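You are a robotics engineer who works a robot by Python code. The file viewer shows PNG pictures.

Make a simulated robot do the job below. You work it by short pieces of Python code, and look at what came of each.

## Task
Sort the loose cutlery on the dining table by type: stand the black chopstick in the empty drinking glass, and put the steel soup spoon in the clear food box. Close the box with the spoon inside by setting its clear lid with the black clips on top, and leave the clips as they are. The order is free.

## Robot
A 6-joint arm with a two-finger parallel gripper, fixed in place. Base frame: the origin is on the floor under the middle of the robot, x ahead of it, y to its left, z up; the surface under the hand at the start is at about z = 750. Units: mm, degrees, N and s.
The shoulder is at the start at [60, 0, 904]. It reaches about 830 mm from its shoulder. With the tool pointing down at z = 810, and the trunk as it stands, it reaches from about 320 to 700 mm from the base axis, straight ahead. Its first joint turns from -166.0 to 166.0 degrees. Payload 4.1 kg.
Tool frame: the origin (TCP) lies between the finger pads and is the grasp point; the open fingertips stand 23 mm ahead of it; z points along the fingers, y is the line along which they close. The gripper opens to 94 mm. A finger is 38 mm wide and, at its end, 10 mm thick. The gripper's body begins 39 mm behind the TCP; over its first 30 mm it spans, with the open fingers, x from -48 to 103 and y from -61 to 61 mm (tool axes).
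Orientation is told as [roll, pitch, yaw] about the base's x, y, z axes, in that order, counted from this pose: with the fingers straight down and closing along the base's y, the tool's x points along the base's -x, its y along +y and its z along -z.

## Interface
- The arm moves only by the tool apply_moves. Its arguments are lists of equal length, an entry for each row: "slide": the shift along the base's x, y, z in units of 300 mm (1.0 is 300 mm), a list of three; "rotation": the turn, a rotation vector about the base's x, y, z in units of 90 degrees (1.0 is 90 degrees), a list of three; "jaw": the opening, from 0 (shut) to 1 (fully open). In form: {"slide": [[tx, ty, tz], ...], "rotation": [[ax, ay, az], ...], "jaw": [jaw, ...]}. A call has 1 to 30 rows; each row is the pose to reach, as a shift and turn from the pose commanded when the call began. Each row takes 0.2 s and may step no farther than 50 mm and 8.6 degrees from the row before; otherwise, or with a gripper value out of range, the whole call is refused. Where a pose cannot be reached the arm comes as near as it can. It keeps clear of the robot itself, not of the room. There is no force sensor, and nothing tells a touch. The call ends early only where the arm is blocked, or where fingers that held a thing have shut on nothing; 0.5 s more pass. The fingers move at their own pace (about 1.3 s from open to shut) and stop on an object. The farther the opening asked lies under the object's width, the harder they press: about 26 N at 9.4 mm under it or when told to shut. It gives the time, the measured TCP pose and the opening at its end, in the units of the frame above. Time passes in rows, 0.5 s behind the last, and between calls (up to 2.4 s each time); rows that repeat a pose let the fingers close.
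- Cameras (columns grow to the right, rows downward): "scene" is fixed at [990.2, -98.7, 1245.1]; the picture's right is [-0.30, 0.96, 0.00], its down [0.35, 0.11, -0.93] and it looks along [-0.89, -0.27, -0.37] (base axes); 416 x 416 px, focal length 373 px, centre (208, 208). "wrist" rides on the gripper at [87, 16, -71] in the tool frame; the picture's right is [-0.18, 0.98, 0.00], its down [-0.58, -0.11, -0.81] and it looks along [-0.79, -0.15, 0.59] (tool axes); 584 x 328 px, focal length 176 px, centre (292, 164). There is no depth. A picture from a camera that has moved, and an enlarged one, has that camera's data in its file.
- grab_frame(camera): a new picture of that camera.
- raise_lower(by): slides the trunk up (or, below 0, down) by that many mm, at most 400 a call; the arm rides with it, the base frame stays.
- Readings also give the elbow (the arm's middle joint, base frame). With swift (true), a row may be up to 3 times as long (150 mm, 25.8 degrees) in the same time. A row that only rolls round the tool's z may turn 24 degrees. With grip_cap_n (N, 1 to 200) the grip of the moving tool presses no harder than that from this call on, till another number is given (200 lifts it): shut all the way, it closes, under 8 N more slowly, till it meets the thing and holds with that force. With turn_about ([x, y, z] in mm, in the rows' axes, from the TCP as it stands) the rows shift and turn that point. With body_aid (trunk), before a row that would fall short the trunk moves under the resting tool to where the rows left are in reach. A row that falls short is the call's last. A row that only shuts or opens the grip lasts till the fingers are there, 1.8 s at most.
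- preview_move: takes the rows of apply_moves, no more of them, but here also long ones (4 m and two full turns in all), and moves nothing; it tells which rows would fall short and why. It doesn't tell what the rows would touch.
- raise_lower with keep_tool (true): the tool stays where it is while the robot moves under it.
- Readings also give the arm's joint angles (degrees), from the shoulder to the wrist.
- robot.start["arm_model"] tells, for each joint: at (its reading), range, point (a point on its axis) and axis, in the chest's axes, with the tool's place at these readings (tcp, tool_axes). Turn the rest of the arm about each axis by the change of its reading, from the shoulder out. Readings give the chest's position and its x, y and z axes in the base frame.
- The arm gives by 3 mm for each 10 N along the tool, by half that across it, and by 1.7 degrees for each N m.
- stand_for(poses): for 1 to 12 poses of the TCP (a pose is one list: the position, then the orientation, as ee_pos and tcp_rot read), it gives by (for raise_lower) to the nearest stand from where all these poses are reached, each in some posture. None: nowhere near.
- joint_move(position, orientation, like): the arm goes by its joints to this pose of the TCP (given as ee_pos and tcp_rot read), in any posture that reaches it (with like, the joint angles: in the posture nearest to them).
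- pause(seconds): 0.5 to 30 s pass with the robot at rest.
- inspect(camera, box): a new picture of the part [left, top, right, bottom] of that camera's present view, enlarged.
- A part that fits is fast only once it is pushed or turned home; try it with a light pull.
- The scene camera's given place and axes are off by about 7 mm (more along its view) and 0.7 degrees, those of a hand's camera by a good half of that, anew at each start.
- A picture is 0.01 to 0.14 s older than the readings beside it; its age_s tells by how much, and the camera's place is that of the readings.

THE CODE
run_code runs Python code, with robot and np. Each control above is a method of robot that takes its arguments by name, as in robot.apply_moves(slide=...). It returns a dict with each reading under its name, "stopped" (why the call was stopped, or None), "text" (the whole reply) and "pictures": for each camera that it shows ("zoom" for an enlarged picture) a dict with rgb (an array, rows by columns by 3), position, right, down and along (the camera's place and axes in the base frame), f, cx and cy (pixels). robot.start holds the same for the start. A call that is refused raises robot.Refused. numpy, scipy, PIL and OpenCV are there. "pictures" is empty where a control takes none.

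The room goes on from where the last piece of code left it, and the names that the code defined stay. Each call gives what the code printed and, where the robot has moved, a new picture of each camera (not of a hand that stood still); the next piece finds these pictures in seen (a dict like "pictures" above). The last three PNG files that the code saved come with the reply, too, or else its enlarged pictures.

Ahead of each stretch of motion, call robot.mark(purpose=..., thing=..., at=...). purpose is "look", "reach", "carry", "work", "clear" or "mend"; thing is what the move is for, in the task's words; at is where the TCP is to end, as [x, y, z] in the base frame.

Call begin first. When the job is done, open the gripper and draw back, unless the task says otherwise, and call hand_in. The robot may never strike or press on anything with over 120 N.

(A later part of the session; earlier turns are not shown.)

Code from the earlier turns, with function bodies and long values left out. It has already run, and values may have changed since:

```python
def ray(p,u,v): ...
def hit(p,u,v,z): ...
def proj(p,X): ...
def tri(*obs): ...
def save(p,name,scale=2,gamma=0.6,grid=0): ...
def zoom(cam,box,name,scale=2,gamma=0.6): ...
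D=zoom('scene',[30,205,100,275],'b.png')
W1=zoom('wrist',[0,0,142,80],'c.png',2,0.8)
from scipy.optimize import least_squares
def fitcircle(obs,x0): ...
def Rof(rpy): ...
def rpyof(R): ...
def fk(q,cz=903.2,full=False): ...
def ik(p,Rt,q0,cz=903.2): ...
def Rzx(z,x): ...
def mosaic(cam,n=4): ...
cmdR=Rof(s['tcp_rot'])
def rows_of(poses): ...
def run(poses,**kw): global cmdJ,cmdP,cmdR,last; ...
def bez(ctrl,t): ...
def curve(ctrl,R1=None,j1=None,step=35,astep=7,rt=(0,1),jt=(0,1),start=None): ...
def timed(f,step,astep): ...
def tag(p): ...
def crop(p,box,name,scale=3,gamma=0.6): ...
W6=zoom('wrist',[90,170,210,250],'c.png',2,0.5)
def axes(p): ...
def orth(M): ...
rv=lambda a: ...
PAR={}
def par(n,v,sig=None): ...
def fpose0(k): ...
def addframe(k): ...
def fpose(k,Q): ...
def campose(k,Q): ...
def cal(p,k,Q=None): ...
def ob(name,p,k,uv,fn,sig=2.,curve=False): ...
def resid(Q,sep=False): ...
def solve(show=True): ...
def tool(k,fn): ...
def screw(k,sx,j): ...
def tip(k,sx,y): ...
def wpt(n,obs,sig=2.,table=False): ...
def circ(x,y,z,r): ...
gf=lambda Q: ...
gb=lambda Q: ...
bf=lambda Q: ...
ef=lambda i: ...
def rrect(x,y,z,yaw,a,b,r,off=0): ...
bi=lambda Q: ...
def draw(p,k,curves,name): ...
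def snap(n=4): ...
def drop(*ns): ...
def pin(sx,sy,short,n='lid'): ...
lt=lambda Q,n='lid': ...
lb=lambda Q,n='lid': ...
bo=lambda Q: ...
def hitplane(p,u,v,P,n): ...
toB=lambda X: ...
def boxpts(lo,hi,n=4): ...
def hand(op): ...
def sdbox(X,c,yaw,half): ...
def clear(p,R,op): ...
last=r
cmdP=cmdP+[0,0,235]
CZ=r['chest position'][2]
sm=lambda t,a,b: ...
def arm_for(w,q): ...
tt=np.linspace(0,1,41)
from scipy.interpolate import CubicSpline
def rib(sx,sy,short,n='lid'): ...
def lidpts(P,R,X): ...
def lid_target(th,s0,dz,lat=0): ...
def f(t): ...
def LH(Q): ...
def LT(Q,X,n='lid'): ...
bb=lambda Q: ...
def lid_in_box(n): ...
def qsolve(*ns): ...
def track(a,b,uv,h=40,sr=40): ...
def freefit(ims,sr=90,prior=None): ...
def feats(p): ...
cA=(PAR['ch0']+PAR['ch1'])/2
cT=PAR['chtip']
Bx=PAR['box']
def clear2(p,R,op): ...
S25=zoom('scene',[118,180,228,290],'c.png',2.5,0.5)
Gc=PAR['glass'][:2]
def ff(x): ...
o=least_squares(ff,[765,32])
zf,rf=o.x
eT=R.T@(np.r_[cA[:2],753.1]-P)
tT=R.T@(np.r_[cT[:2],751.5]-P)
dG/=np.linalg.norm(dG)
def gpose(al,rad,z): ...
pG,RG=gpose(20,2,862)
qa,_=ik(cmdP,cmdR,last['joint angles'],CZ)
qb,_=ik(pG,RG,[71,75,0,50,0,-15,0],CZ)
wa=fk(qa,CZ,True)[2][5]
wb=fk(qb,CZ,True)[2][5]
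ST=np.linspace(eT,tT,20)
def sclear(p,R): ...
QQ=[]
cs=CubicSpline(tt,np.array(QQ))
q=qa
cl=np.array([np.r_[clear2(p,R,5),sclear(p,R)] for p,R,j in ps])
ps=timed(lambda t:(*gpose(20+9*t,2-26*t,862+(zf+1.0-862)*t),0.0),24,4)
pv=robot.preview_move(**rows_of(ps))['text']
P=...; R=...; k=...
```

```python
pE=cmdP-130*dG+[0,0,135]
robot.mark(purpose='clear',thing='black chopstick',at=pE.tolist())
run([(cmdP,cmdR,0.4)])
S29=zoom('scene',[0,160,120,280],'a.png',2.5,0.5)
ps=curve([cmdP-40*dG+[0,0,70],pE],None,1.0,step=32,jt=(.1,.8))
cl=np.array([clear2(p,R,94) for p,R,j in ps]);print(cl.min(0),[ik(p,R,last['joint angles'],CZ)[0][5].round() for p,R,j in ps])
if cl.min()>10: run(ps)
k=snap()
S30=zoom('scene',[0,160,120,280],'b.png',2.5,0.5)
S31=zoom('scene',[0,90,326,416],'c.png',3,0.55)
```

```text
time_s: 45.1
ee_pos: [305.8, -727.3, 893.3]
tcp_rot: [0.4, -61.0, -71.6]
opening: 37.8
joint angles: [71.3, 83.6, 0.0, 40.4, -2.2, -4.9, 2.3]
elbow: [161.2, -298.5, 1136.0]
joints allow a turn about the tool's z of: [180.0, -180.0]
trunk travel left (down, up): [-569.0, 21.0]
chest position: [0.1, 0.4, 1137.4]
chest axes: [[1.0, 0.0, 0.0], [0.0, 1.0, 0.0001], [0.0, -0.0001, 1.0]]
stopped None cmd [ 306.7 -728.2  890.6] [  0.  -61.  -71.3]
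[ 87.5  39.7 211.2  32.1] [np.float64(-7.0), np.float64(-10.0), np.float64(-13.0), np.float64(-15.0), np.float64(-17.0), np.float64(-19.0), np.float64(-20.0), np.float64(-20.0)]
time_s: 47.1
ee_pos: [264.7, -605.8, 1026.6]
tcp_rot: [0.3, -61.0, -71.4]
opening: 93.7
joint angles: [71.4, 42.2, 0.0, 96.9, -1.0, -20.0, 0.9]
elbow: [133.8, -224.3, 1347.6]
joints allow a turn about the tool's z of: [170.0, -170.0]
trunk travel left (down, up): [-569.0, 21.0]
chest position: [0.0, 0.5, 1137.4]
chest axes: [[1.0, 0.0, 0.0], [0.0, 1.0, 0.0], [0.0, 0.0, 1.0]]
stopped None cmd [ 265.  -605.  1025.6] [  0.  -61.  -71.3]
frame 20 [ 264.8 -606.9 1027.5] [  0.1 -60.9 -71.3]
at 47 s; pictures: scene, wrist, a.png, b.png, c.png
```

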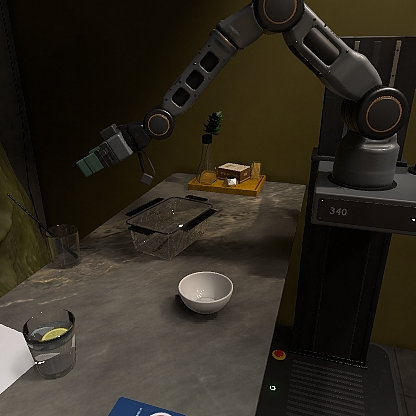

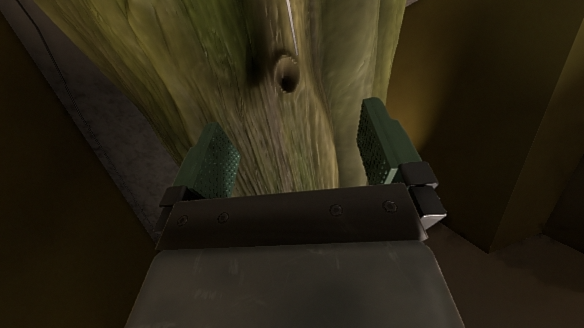

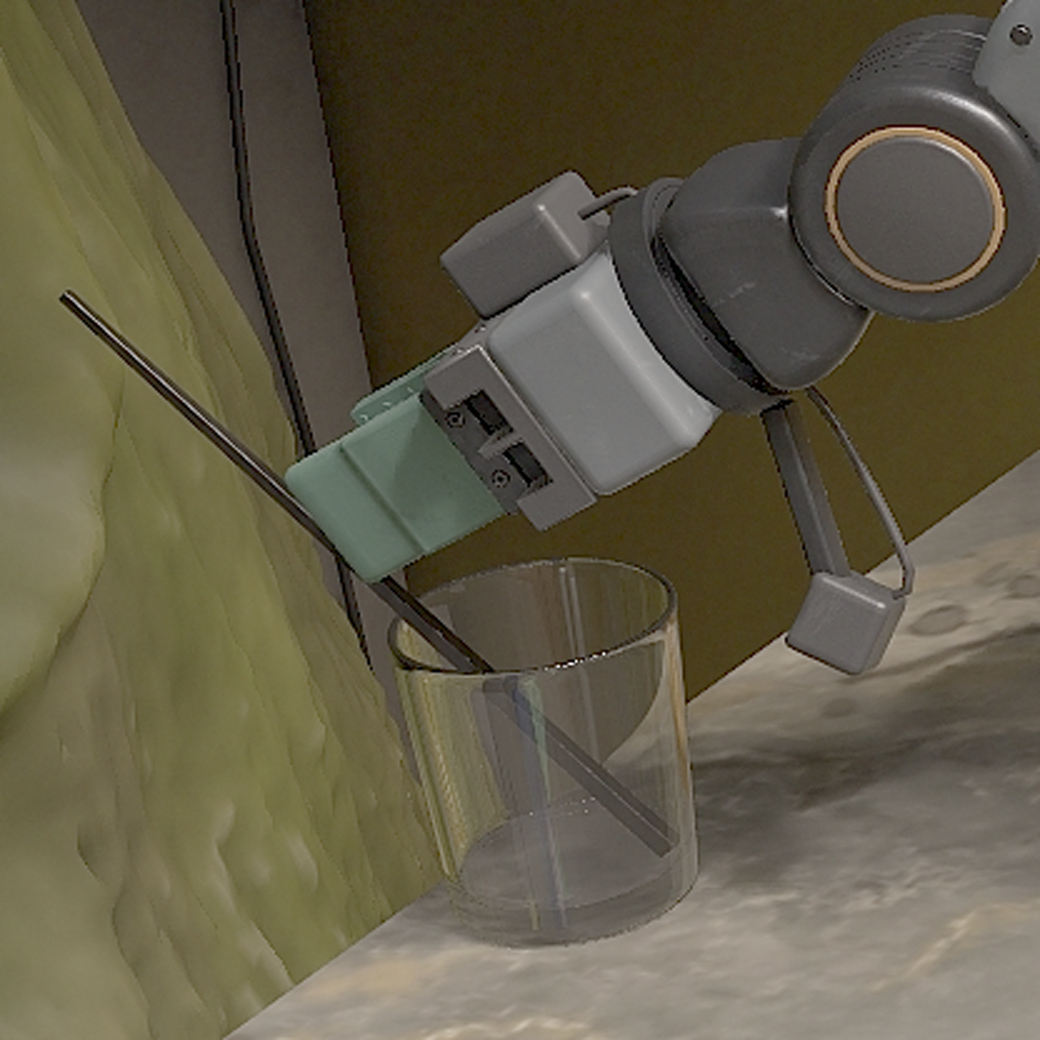

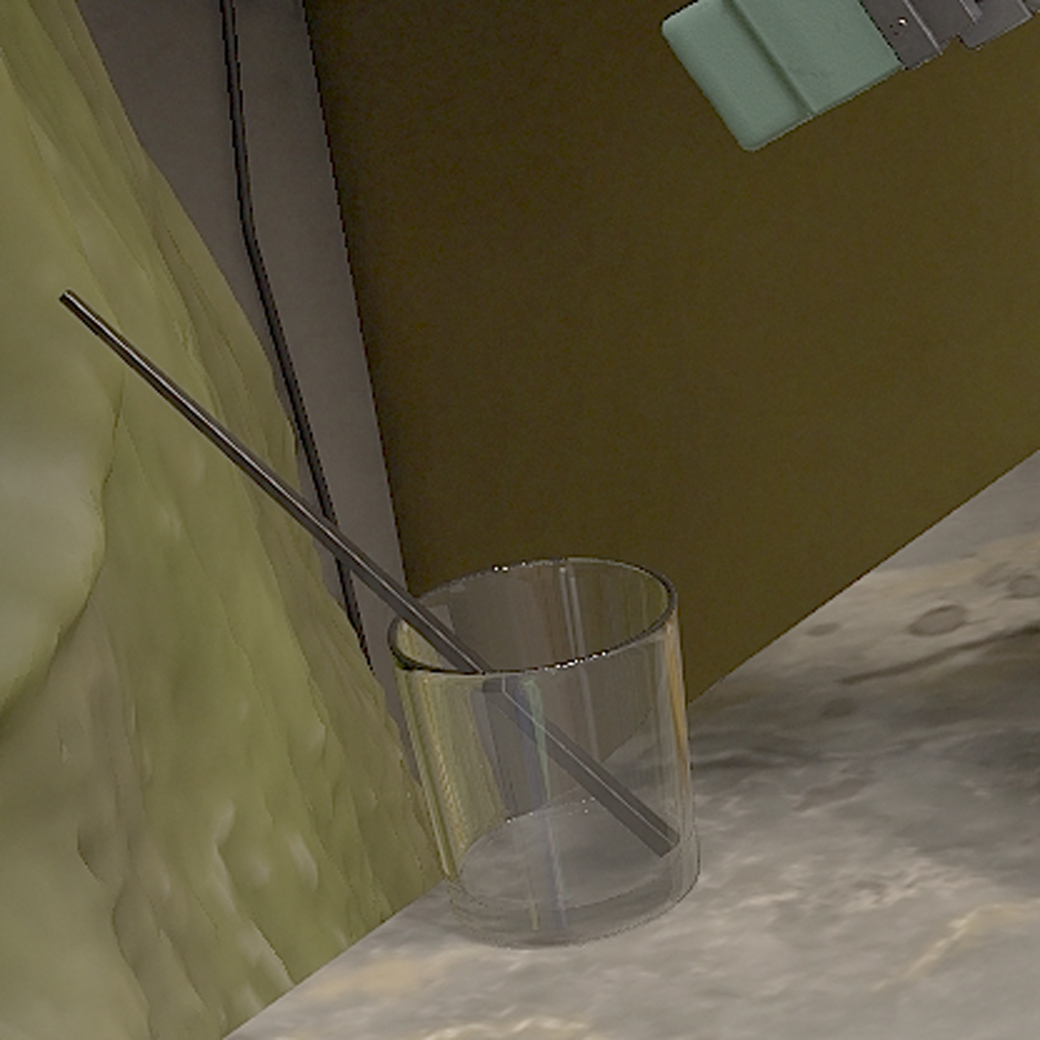

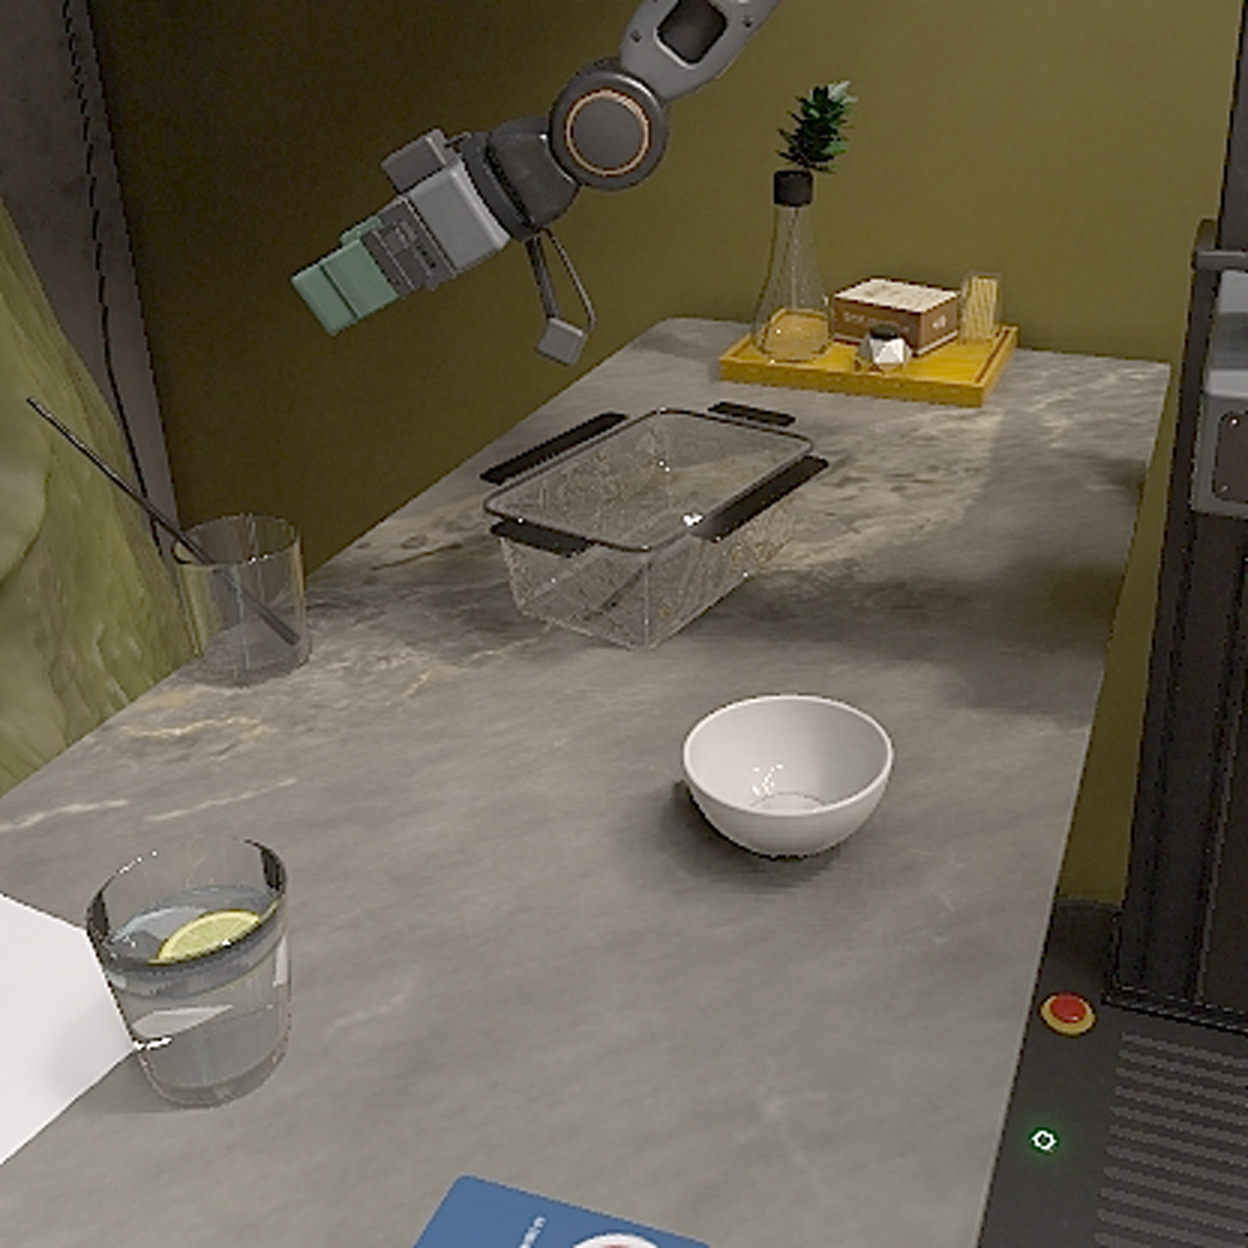

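```python
S32=zoom('scene',[118,180,228,290],'a.png',2.5,0.5)
for uv in [(85,328),(425,178),(840,190),(920,290),(650,478),(300,515)]:track(S25,S32,uv,25,15)
S33=zoom('scene',[0,160,120,280],'b.png',2.5,0.5);track(S29,S33,(68,298),25,15);
```

```text
(85, 328) [0 0] 0.95
(425, 178) [0 0] 1.0
(840, 190) [0 0] 1.0
(920, 290) [0 0] 1.0
(650, 478) [0 0] 0.98
(300, 515) [0 0] 0.98
(68, 298) [0 0] 1.0
at 47 s; pictures: a.png, b.png
```

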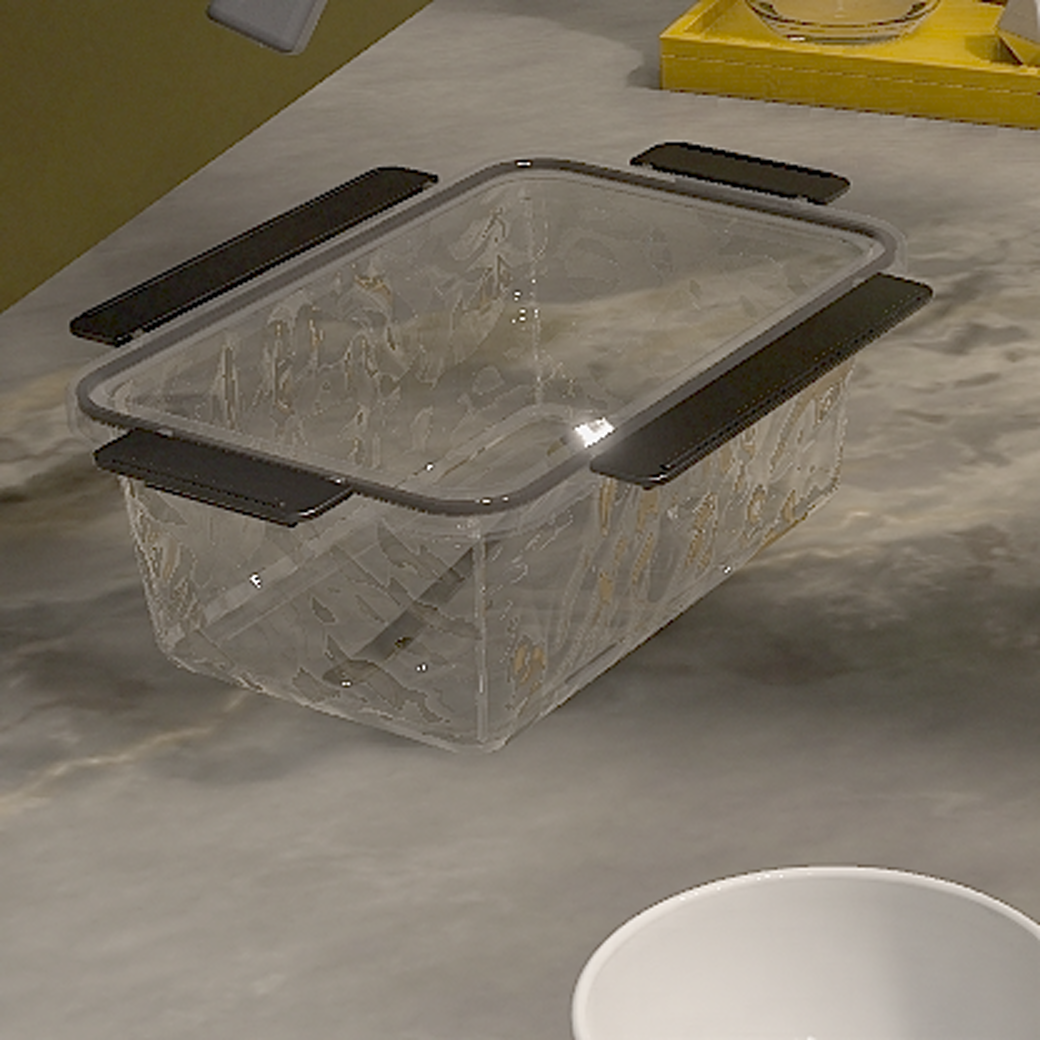

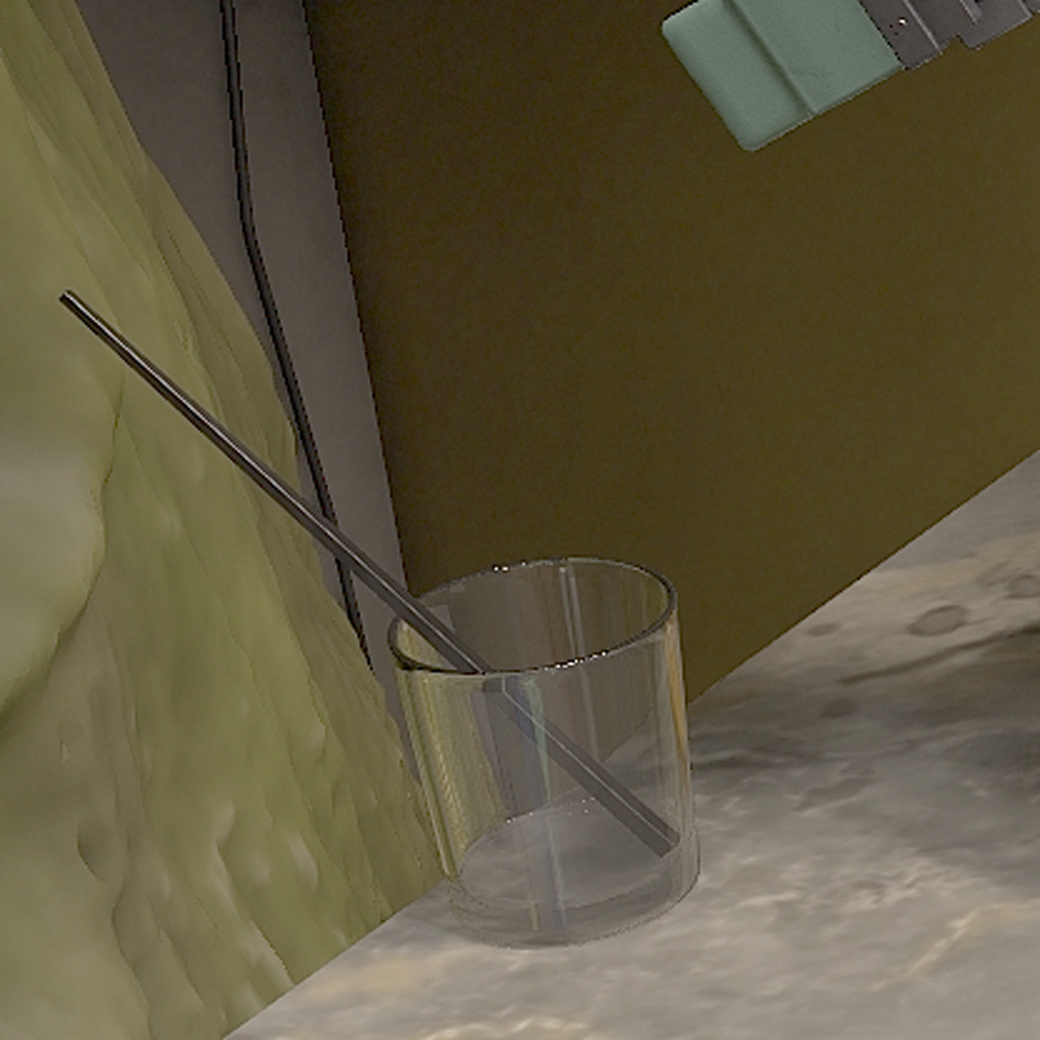

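Request:
hand_in()

```text
Handed in.
```

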